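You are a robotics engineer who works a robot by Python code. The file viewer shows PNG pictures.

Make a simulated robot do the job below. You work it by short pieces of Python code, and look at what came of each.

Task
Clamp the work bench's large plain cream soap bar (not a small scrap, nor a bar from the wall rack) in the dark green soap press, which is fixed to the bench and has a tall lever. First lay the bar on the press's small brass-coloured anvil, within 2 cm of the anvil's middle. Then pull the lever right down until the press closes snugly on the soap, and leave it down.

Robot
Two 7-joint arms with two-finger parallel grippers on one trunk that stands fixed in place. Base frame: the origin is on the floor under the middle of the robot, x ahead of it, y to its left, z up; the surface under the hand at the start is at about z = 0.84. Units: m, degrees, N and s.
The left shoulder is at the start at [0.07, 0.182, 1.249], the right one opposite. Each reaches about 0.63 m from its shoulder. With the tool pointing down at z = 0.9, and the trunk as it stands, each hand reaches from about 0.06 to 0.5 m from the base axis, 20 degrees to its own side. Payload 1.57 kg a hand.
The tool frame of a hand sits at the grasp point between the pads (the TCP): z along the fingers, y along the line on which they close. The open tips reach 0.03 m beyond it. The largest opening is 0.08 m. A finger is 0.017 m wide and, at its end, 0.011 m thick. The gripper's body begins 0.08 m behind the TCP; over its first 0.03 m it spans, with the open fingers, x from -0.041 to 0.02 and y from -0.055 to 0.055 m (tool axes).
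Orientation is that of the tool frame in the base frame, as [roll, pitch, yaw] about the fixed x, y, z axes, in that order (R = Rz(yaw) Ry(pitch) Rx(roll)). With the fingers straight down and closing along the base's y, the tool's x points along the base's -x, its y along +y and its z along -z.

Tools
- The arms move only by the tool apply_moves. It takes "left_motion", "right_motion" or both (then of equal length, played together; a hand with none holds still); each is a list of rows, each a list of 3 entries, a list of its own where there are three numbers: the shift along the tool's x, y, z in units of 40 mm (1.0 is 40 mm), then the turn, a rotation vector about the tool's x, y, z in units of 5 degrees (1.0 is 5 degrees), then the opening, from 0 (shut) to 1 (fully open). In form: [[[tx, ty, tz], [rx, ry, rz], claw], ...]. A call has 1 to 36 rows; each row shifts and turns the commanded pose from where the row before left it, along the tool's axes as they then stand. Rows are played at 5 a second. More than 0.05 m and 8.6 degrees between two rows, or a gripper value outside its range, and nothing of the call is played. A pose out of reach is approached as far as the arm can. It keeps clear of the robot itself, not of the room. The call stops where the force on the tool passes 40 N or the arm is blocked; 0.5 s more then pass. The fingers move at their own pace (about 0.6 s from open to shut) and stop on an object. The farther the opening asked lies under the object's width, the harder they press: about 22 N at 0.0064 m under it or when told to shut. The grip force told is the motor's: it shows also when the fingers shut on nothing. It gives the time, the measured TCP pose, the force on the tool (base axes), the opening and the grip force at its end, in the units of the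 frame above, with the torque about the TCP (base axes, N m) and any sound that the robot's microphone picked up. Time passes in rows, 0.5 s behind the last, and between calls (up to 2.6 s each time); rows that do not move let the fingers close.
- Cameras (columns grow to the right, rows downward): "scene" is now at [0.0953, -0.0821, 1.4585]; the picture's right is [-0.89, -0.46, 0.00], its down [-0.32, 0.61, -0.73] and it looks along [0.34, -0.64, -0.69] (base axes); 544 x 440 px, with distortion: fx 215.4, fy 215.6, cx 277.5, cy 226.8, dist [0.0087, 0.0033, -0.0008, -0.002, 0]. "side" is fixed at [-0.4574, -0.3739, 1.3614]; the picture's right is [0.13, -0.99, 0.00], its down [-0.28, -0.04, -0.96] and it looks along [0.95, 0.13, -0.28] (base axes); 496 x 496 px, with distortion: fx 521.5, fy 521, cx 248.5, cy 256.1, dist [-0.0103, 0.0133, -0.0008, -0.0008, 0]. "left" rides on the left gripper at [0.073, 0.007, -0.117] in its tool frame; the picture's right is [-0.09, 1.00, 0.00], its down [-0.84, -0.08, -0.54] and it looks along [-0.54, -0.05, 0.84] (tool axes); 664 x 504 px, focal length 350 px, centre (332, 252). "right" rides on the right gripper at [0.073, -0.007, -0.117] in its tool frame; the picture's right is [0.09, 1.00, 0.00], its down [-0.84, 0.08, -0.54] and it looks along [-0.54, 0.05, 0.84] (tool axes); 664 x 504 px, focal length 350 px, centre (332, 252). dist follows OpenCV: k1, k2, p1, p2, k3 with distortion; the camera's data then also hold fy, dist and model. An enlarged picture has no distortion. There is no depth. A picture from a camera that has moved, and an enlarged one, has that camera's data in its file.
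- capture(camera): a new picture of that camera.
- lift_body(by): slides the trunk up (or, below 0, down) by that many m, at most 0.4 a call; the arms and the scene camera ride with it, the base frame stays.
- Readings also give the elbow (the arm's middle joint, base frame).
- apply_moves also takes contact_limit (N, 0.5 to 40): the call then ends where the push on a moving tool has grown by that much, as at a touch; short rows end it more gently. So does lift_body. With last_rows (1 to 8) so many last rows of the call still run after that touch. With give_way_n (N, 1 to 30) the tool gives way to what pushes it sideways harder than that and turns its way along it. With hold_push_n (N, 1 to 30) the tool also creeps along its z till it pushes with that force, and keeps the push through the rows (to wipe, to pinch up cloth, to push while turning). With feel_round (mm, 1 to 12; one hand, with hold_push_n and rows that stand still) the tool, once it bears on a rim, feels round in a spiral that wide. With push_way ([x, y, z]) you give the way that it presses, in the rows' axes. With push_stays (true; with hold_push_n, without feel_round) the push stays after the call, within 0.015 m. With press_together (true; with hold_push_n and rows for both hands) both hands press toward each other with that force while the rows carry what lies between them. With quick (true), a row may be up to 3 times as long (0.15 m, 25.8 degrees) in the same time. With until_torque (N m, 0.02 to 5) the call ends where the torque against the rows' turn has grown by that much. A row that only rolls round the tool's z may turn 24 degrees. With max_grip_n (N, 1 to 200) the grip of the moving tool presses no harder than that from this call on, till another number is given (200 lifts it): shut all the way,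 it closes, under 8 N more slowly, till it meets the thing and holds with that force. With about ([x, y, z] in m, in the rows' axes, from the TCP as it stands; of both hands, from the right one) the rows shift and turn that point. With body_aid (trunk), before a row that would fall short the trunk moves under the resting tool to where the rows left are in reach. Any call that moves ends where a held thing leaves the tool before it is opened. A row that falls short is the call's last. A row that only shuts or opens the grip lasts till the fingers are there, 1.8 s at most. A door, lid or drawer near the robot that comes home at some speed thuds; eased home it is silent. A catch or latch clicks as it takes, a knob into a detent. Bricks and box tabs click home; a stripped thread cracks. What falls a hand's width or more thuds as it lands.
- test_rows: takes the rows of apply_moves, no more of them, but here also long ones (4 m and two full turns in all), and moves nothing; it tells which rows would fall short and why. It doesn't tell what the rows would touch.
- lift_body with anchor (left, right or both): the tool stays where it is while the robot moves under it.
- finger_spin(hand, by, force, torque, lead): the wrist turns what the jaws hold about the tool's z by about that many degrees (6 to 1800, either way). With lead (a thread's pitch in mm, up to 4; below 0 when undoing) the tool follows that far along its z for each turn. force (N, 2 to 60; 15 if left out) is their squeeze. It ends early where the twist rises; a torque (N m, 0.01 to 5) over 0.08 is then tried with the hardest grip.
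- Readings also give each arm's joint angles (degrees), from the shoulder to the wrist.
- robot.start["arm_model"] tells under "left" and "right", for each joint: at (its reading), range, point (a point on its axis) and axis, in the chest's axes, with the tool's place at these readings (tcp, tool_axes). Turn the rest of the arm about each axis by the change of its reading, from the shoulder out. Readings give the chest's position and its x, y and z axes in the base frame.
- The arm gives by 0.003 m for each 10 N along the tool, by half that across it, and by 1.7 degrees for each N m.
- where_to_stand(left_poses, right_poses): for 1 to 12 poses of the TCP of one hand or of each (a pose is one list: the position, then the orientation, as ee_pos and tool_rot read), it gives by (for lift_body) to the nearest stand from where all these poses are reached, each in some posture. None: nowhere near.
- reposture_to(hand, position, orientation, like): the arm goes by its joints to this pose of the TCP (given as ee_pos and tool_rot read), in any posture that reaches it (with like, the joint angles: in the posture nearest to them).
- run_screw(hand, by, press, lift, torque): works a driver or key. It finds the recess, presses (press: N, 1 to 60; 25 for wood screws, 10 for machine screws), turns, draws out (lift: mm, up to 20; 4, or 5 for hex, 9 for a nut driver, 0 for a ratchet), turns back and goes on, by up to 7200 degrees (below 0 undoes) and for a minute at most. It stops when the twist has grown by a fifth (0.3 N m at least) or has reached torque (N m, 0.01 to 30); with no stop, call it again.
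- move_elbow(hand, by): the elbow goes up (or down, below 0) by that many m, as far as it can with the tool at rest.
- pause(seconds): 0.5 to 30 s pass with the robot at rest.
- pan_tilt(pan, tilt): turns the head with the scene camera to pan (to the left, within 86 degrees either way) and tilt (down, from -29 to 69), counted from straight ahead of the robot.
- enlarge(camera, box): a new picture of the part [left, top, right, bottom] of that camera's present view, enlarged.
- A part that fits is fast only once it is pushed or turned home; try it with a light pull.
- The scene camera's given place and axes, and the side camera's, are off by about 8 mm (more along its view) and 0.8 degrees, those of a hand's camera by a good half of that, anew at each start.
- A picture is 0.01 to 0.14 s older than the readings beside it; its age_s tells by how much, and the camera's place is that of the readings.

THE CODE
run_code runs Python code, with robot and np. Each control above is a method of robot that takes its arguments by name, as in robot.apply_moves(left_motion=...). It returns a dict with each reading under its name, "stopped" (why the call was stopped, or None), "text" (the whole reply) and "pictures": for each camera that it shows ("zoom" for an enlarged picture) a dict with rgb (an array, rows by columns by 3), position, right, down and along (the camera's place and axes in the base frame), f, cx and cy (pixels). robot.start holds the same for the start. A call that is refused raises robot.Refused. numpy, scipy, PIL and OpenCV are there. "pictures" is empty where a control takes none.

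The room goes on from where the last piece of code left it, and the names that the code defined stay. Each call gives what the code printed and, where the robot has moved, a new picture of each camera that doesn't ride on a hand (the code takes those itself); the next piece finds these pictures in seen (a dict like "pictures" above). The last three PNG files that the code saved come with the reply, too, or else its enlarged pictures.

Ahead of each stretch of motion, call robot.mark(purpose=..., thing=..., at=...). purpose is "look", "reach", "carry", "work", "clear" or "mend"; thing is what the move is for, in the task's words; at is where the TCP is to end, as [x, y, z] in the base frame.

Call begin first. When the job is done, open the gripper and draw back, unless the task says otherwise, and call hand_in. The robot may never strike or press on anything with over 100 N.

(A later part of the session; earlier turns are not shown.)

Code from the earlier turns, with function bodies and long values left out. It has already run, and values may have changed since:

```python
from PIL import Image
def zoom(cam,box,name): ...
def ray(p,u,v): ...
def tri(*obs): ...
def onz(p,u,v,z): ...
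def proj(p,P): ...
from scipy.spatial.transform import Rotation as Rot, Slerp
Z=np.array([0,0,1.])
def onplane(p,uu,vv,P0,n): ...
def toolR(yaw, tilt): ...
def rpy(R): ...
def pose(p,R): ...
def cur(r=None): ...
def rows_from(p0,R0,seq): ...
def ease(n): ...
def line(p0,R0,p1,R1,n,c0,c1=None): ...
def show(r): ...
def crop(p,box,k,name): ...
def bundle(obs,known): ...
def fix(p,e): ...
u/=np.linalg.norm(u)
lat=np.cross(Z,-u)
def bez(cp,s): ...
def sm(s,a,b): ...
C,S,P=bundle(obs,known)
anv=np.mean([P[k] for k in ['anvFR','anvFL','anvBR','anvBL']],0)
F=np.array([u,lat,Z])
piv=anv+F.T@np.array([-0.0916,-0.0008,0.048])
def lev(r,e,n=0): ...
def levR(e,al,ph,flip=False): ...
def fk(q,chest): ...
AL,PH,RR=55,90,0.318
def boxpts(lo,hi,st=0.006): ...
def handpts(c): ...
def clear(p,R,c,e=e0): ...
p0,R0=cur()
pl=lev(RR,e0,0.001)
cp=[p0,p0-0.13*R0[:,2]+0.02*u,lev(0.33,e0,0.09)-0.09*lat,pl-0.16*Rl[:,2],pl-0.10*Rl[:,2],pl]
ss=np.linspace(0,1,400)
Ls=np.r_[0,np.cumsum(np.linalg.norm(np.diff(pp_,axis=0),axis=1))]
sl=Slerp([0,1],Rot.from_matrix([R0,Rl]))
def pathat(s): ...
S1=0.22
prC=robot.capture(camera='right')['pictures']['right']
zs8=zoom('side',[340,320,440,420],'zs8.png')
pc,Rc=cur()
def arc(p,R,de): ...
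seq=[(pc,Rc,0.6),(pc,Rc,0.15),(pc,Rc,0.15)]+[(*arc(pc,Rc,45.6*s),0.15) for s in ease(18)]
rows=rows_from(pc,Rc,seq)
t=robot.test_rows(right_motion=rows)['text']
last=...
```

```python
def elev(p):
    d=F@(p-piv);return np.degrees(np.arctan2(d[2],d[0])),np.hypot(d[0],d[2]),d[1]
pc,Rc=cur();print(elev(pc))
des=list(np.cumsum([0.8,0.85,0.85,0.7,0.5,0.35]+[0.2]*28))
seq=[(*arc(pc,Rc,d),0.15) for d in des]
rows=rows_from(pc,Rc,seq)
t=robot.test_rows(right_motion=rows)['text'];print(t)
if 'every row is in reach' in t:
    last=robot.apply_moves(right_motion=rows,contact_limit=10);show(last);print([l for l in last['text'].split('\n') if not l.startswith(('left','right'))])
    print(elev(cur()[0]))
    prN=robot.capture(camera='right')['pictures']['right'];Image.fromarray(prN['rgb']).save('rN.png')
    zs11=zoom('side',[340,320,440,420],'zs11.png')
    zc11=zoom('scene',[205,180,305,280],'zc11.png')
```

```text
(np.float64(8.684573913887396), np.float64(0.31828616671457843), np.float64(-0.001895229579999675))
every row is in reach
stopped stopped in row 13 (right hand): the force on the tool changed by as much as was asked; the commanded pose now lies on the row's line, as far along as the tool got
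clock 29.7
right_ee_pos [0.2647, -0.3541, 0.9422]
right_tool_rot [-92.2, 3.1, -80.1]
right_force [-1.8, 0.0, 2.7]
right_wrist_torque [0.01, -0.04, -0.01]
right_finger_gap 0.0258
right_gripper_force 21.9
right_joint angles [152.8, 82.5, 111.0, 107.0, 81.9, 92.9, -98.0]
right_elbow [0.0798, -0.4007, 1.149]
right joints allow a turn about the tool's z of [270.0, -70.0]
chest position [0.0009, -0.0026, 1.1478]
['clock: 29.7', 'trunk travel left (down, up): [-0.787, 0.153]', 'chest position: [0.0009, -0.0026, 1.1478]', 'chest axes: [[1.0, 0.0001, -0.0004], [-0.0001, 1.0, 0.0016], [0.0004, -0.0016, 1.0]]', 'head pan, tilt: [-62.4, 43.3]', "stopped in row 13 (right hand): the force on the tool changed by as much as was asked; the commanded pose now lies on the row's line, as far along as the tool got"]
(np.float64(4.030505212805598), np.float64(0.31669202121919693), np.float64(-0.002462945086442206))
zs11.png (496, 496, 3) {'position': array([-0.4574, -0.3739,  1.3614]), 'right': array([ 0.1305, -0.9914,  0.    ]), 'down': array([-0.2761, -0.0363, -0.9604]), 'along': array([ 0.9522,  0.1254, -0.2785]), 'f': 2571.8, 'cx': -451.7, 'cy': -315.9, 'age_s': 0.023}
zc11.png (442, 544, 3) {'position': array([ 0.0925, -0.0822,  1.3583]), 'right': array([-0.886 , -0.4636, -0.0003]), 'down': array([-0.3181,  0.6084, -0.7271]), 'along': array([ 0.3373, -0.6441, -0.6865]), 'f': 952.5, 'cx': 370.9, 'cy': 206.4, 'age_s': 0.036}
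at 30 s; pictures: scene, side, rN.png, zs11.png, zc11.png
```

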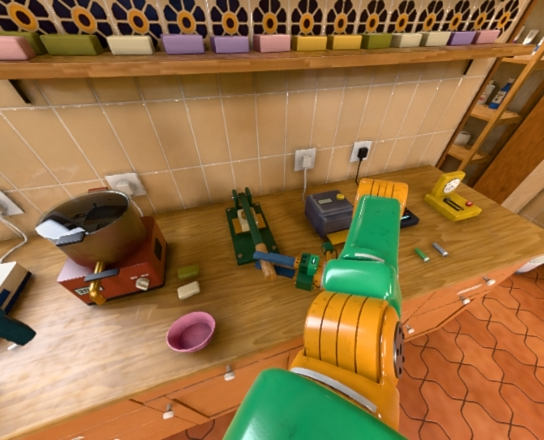

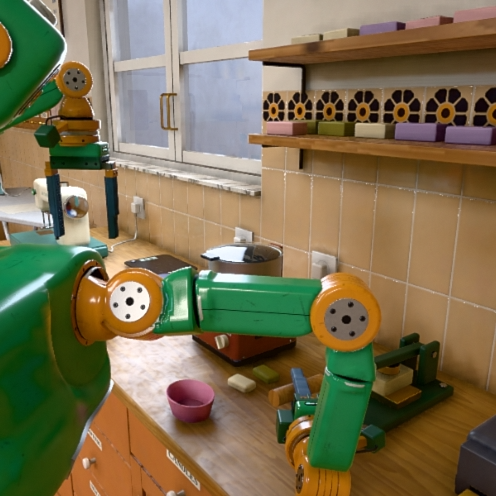

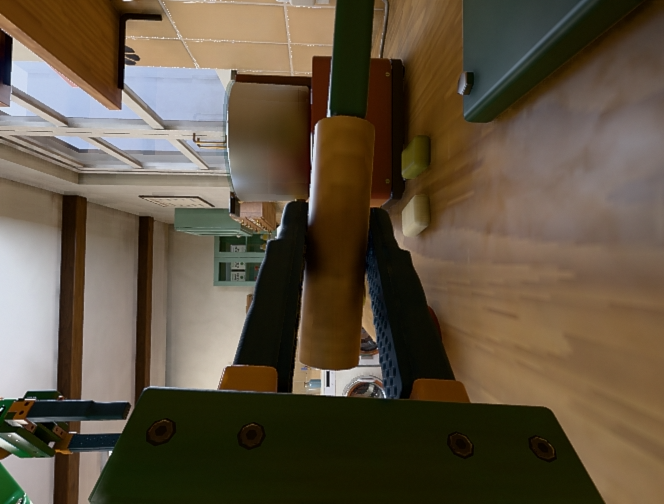

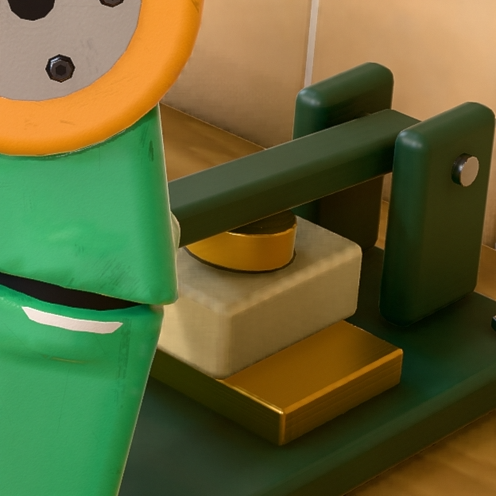

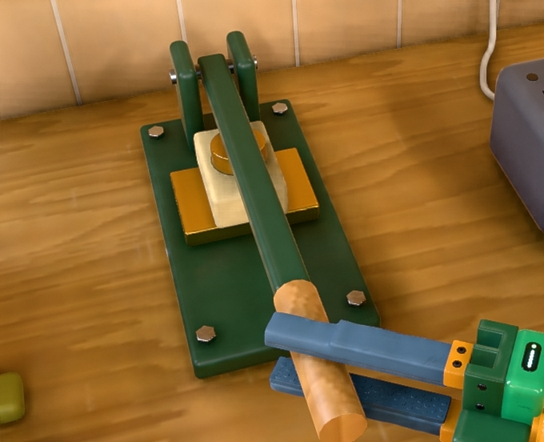

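```python
zs12=zoom('side',[368,348,412,392],'zs12.png')
zl12=zoom('left',[0,130,110,290],'zl12.png')
pl1=robot.capture(camera='left')['pictures']['left'];print(proj(pl1,anv+0.03*Z))
b=fix(zs8,C['side']+S['s'])
# soap's right side face, top and bottom edges
for px in [(231,314),(226,377),(360,247),(358,310)]:
    print(F@(onplane(b,*px,anv-0.027*lat,lat)-anv))
from PIL import ImageDraw
q=fix(zs12,C['side']+S['s']);im=Image.fromarray(zs12['rgb']).copy();dr=ImageDraw.Draw(im)
for th in np.radians(np.arange(0,360,10)):
    X=lev(0.0925+0.02*np.cos(th),4.03,0.0231)+0.02*np.sin(th)*lat;x,y=proj(q,X);dr.ellipse([x-1.5,y-1.5,x+1.5,y+1.5],fill='red')
    X[2]=anv[2]+0.030;x,y=proj(q,X);dr.ellipse([x-1.5,y-1.5,x+1.5,y+1.5],fill='blue')
im.save('ov.png')
```

```text
zs12.png (496, 496, 3) {'position': array([-0.4574, -0.3739,  1.3614]), 'right': array([ 0.1305, -0.9914,  0.    ]), 'down': array([-0.2761, -0.0363, -0.9604]), 'along': array([ 0.9522,  0.1254, -0.2785]), 'f': 5835.9, 'cx': -1339.3, 'cy': -1031.1, 'age_s': 0.023}
zl12.png (504, 664, 3) {'position': array([0.2569, 0.0047, 1.3047]), 'right': array([ 0.0917,  0.9958, -0.0003]), 'down': array([ 0.8369, -0.0768,  0.5419]), 'along': array([ 0.5396, -0.0499, -0.8404]), 'f': 1103.2, 'cx': 1045.8, 'cy': 384.3, 'age_s': 0.046}
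[-50.9229 223.0014]
[ 0.0376 -0.027   0.029 ]
[ 0.0373 -0.027   0.004 ]
[-0.036  -0.027   0.0311]
[-0.0388 -0.027   0.0043]
at 30 s; pictures: zs12.png, zl12.png, ov.png
```

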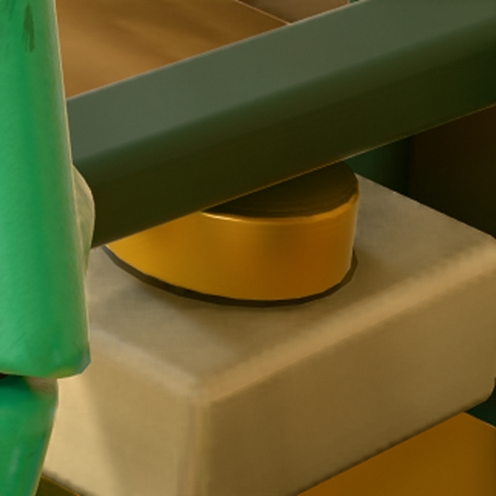

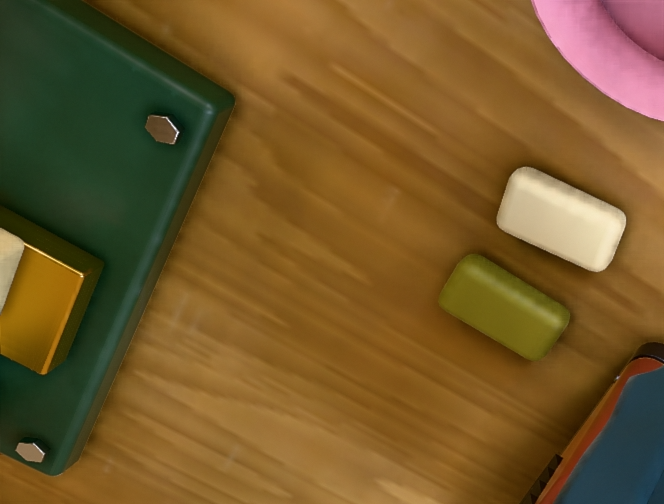

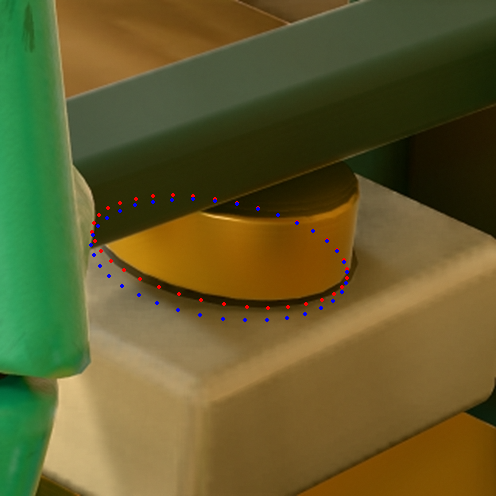

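```python
pc,Rc=cur();zt_=Rc[:,2]
cp2=[pc,pc-0.06*zt_,pc-0.09*zt_-0.01*lat,pc-0.095*zt_-0.03*lat+0.05*Z]
seq=[(pc,Rc,0.55),(pc,Rc,0.75)]+[(bez(cp2,s),Rc,min(1,0.8+s)) for s in ease(9)]
for q_,Q,c in seq: print(clear(q_,Q,c,4.03))
rows=rows_from(pc,Rc,seq)
t=robot.test_rows(right_motion=rows)['text'];print(t)
if 'every row is in reach' in t:
    robot.mark(purpose='clear',thing="soap press's tall lever",at=[float(a) for a in seq[-1][0]])
    last=robot.apply_moves(right_motion=rows);show(last);print([l for l in last['text'].split('\n') if not l.startswith(('left','right'))])
    prE=robot.capture(camera='right')['pictures']['right'];Image.fromarray(prE['rgb']).save('rE.png')
    zs13=zoom('side',[340,320,440,420],'zs13.png')
    zc13=zoom('scene',[205,180,305,280],'zc13.png')
```

```text
[0.009  0.178  0.1593 0.0443]
[0.017  0.1784 0.1593 0.0443]
[0.0213 0.1841 0.1652 0.0447]
[0.025  0.1931 0.1742 0.0455]
[0.0272 0.2043 0.1844 0.0471]
[0.0323 0.2162 0.1947 0.0505]
[0.0401 0.2273 0.2047 0.0567]
[0.0482 0.2365 0.2134 0.0663]
[0.0559 0.2435 0.22   0.0781]
[0.0627 0.2482 0.2248 0.0896]
[0.0671 0.251  0.2279 0.098 ]
right hand would fall short: row 9, 10, 11 (row 9: joint 1, 6 at its end (1 is at the shoulder); short by 0.018 m and 0.0 degrees; another posture of the arm reaches the last pose; with body_aid the robot looks for a place from which the rows are in reach)
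at 30 s; pictures: scene, side
```

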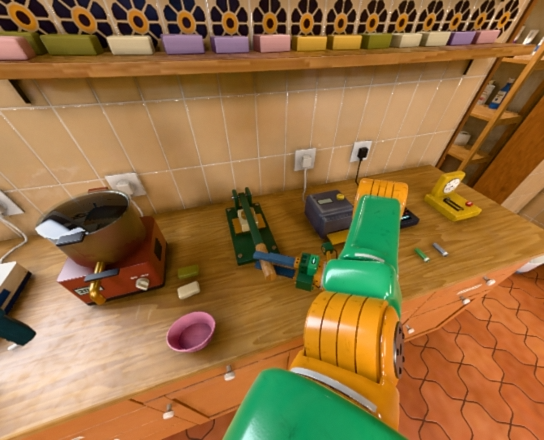

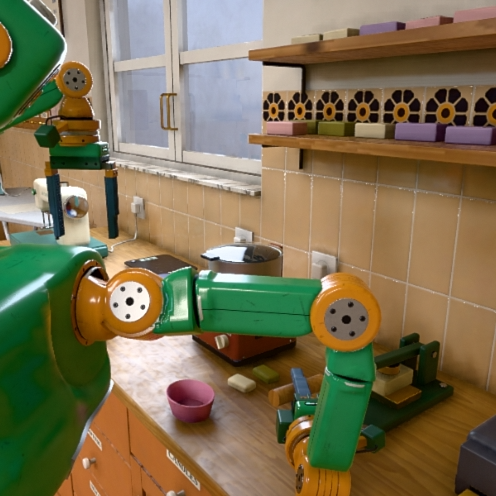

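```python
opts={}
for nm,end,yaw,pit in [('a',-0.05*zt_-0.055*lat+0.04*Z,-15,10),('b',-0.06*zt_-0.05*lat+0.03*Z,-20,10),('c',-0.06*zt_-0.045*lat+0.01*Z,-10,0),('d',-0.06*zt_-0.05*lat+0.05*Z,-22,15)]:
    cp2=[pc,pc-0.05*zt_,pc+end*[1,1,0]*0.85,pc+end]
    ax=np.cross(Z,zt_);ax/=np.linalg.norm(ax)
    Re=Rot.from_rotvec(Z*np.radians(yaw)).as_matrix()@Rot.from_rotvec(ax*np.radians(pit)).as_matrix()@Rc
    s2=Slerp([0,1],Rot.from_matrix([Rc,Re]))
    seq=[(pc,Rc,0.55),(pc,Rc,0.75)]+[(bez(cp2,s),s2(sm(s,0.2,1)).as_matrix(),min(1,0.8+s)) for s in ease(9)]
    rows=rows_from(pc,Rc,seq);opts[nm]=(seq,rows)
    H=(handpts(1)@Re.T+seq[-1][0]-anv)@F.T
    print(nm,robot.test_rows(right_motion=rows)['text'][:120],np.array([clear(q_,Q,c,4.03)[0] for q_,Q,c in seq]),H.min(0))
```

```text
a every row is in reach [0.009  0.017  0.0213 0.0251 0.0272 0.0323 0.041  0.0495 0.056  0.0603
 0.0627] [ 0.2133 -0.293   0.0516]
b every row is in reach [0.009  0.017  0.0213 0.0251 0.0275 0.0336 0.0438 0.0538 0.0613 0.0657
 0.0679] [ 0.2178 -0.2841  0.042 ]
c every row is in reach [0.009  0.017  0.0213 0.025  0.0273 0.0324 0.0408 0.0493 0.0556 0.0594
 0.0611] [ 0.2268 -0.3046  0.0247]
d every row is in reach [0.009  0.017  0.0213 0.0251 0.0273 0.0331 0.0429 0.0527 0.0604 0.0659
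 0.0693] [ 0.2141 -0.2806  0.0607]
at 30 s; pictures: scene, side
```

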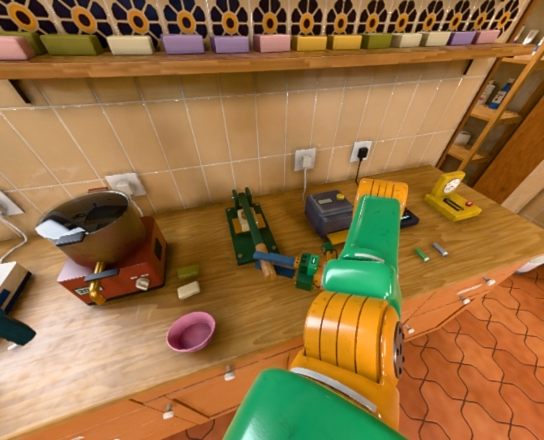

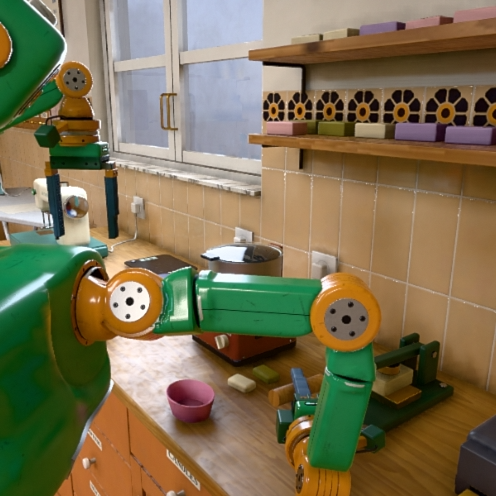

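```python
seq,rows=opts['d']
robot.mark(purpose='clear',thing="soap press's tall lever",at=[float(a) for a in seq[-1][0]])
last=robot.apply_moves(right_motion=rows);show(last);print([l for l in last['text'].split('\n') if not l.startswith(('left','right'))])
prE=robot.capture(camera='right')['pictures']['right'];Image.fromarray(prE['rgb']).save('rE.png')
zs13=zoom('side',[340,320,440,420],'zs13.png')
zc13=zoom('scene',[205,180,305,280],'zc13.png')
```

```text
stopped None
clock 32.6
right_ee_pos [0.1709, -0.399, 0.9969]
right_tool_rot [-107.7, 2.7, -103.1]
right_force [-0.7, 0.6, 0.0]
right_wrist_torque [0.01, 0.03, 0.01]
right_finger_gap 0.0799
right_gripper_force 0.1
right_joint angles [147.8, 65.4, 79.9, 130.6, 91.3, 114.4, -96.3]
right_elbow [0.1053, -0.3882, 1.213]
right joints allow a turn about the tool's z of [260.0, -60.0]
chest position [0.0013, -0.0026, 1.1484]
['clock: 32.6', 'trunk travel left (down, up): [-0.787, 0.153]', 'chest position: [0.0013, -0.0026, 1.1484]', 'chest axes: [[1.0, 0.0, -0.0013], [0.0, 1.0, 0.002], [0.0013, -0.002, 1.0]]', 'head pan, tilt: [-62.4, 43.3]']
zs13.png (496, 496, 3) {'position': array([-0.4574, -0.3739,  1.3614]), 'right': array([ 0.1305, -0.9914,  0.    ]), 'down': array([-0.2761, -0.0363, -0.9604]), 'along': array([ 0.9522,  0.1254, -0.2785]), 'f': 2571.8, 'cx': -451.7, 'cy': -315.9, 'age_s': 0.025}
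zc13.png (442, 544, 3) {'position': array([ 0.0936, -0.0827,  1.3587]), 'right': array([-0.886 , -0.4636,  0.0002]), 'down': array([-0.3187,  0.6087, -0.7266]), 'along': array([ 0.3367, -0.6439, -0.6871]), 'f': 952.5, 'cx': 370.9, 'cy': 206.4, 'age_s': 0.038}
at 33 s; pictures: scene, side, rE.png, zs13.png, zc13.png
```

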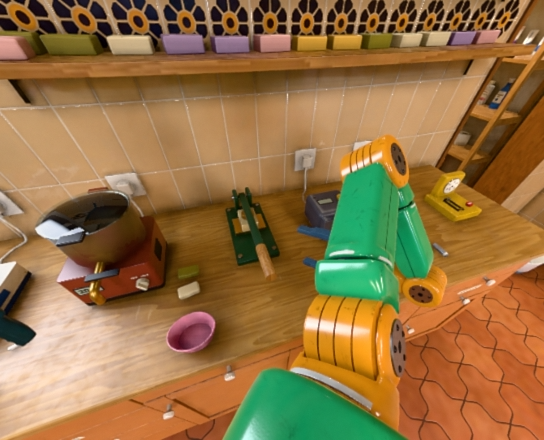

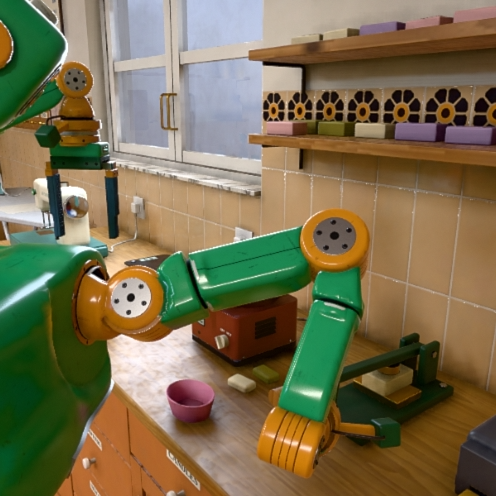

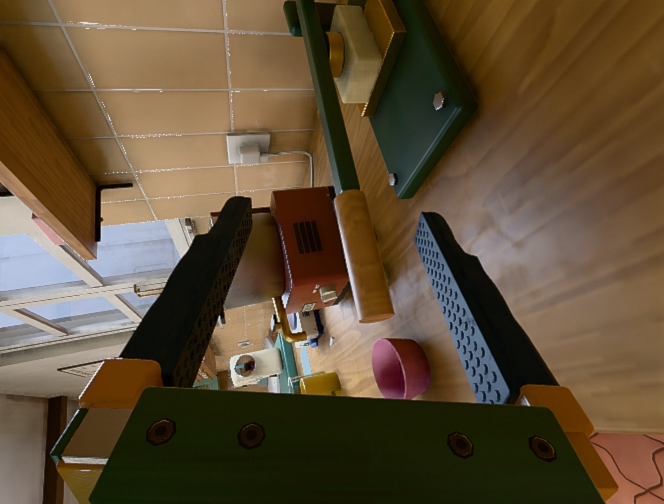

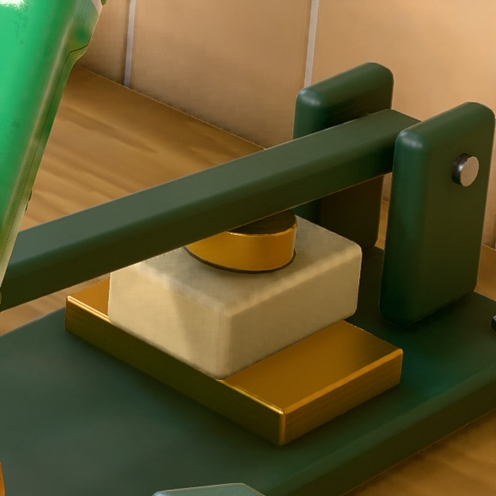

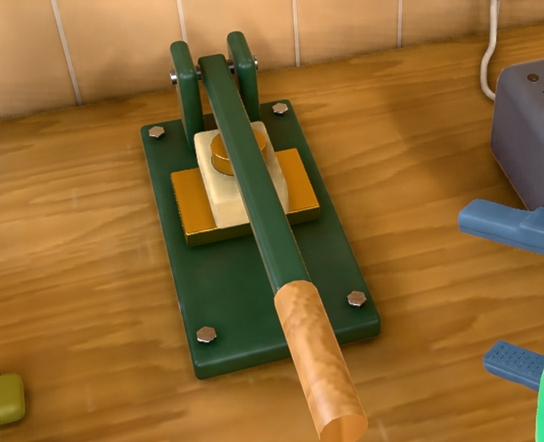

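```python
zE=zoom('right',[270,0,420,114],'zE.png')
import cv2
for box in [(190,120,300,215),(215,215,310,285),(200,300,400,440)]:
    a_=cv2.cvtColor(zs11['rgb'],cv2.COLOR_RGB2GRAY)[box[1]:box[3],box[0]:box[2]].astype(np.float32)
    b_=cv2.cvtColor(zs13['rgb'],cv2.COLOR_RGB2GRAY)[box[1]:box[3],box[0]:box[2]].astype(np.float32)
    print(box,cv2.findTransformECC(a_,b_,np.eye(2,3,dtype=np.float32),cv2.MOTION_TRANSLATION)[1][:,2])
```

```text
zE.png (504, 664, 3) {'position': array([ 0.0462, -0.4473,  1.0335]), 'right': array([-0.304 ,  0.0225, -0.9525]), 'down': array([-0.3387,  0.9319,  0.1302]), 'along': array([ 0.8905,  0.3621, -0.2756]), 'f': 1548.4, 'cx': 274.5, 'cy': 1114.1, 'age_s': 0.05}
(190, 120, 300, 215) [-0.3644 -0.0964]
(215, 215, 310, 285) [-0.2287 -0.2199]
(200, 300, 400, 440) [0.098  0.0005]
at 33 s; pictures: zE.png
```

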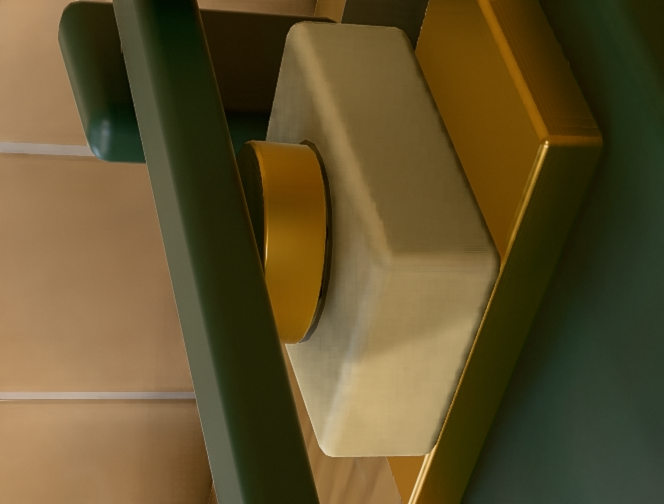

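Request:
hand_in()

```text
Handed in.
```

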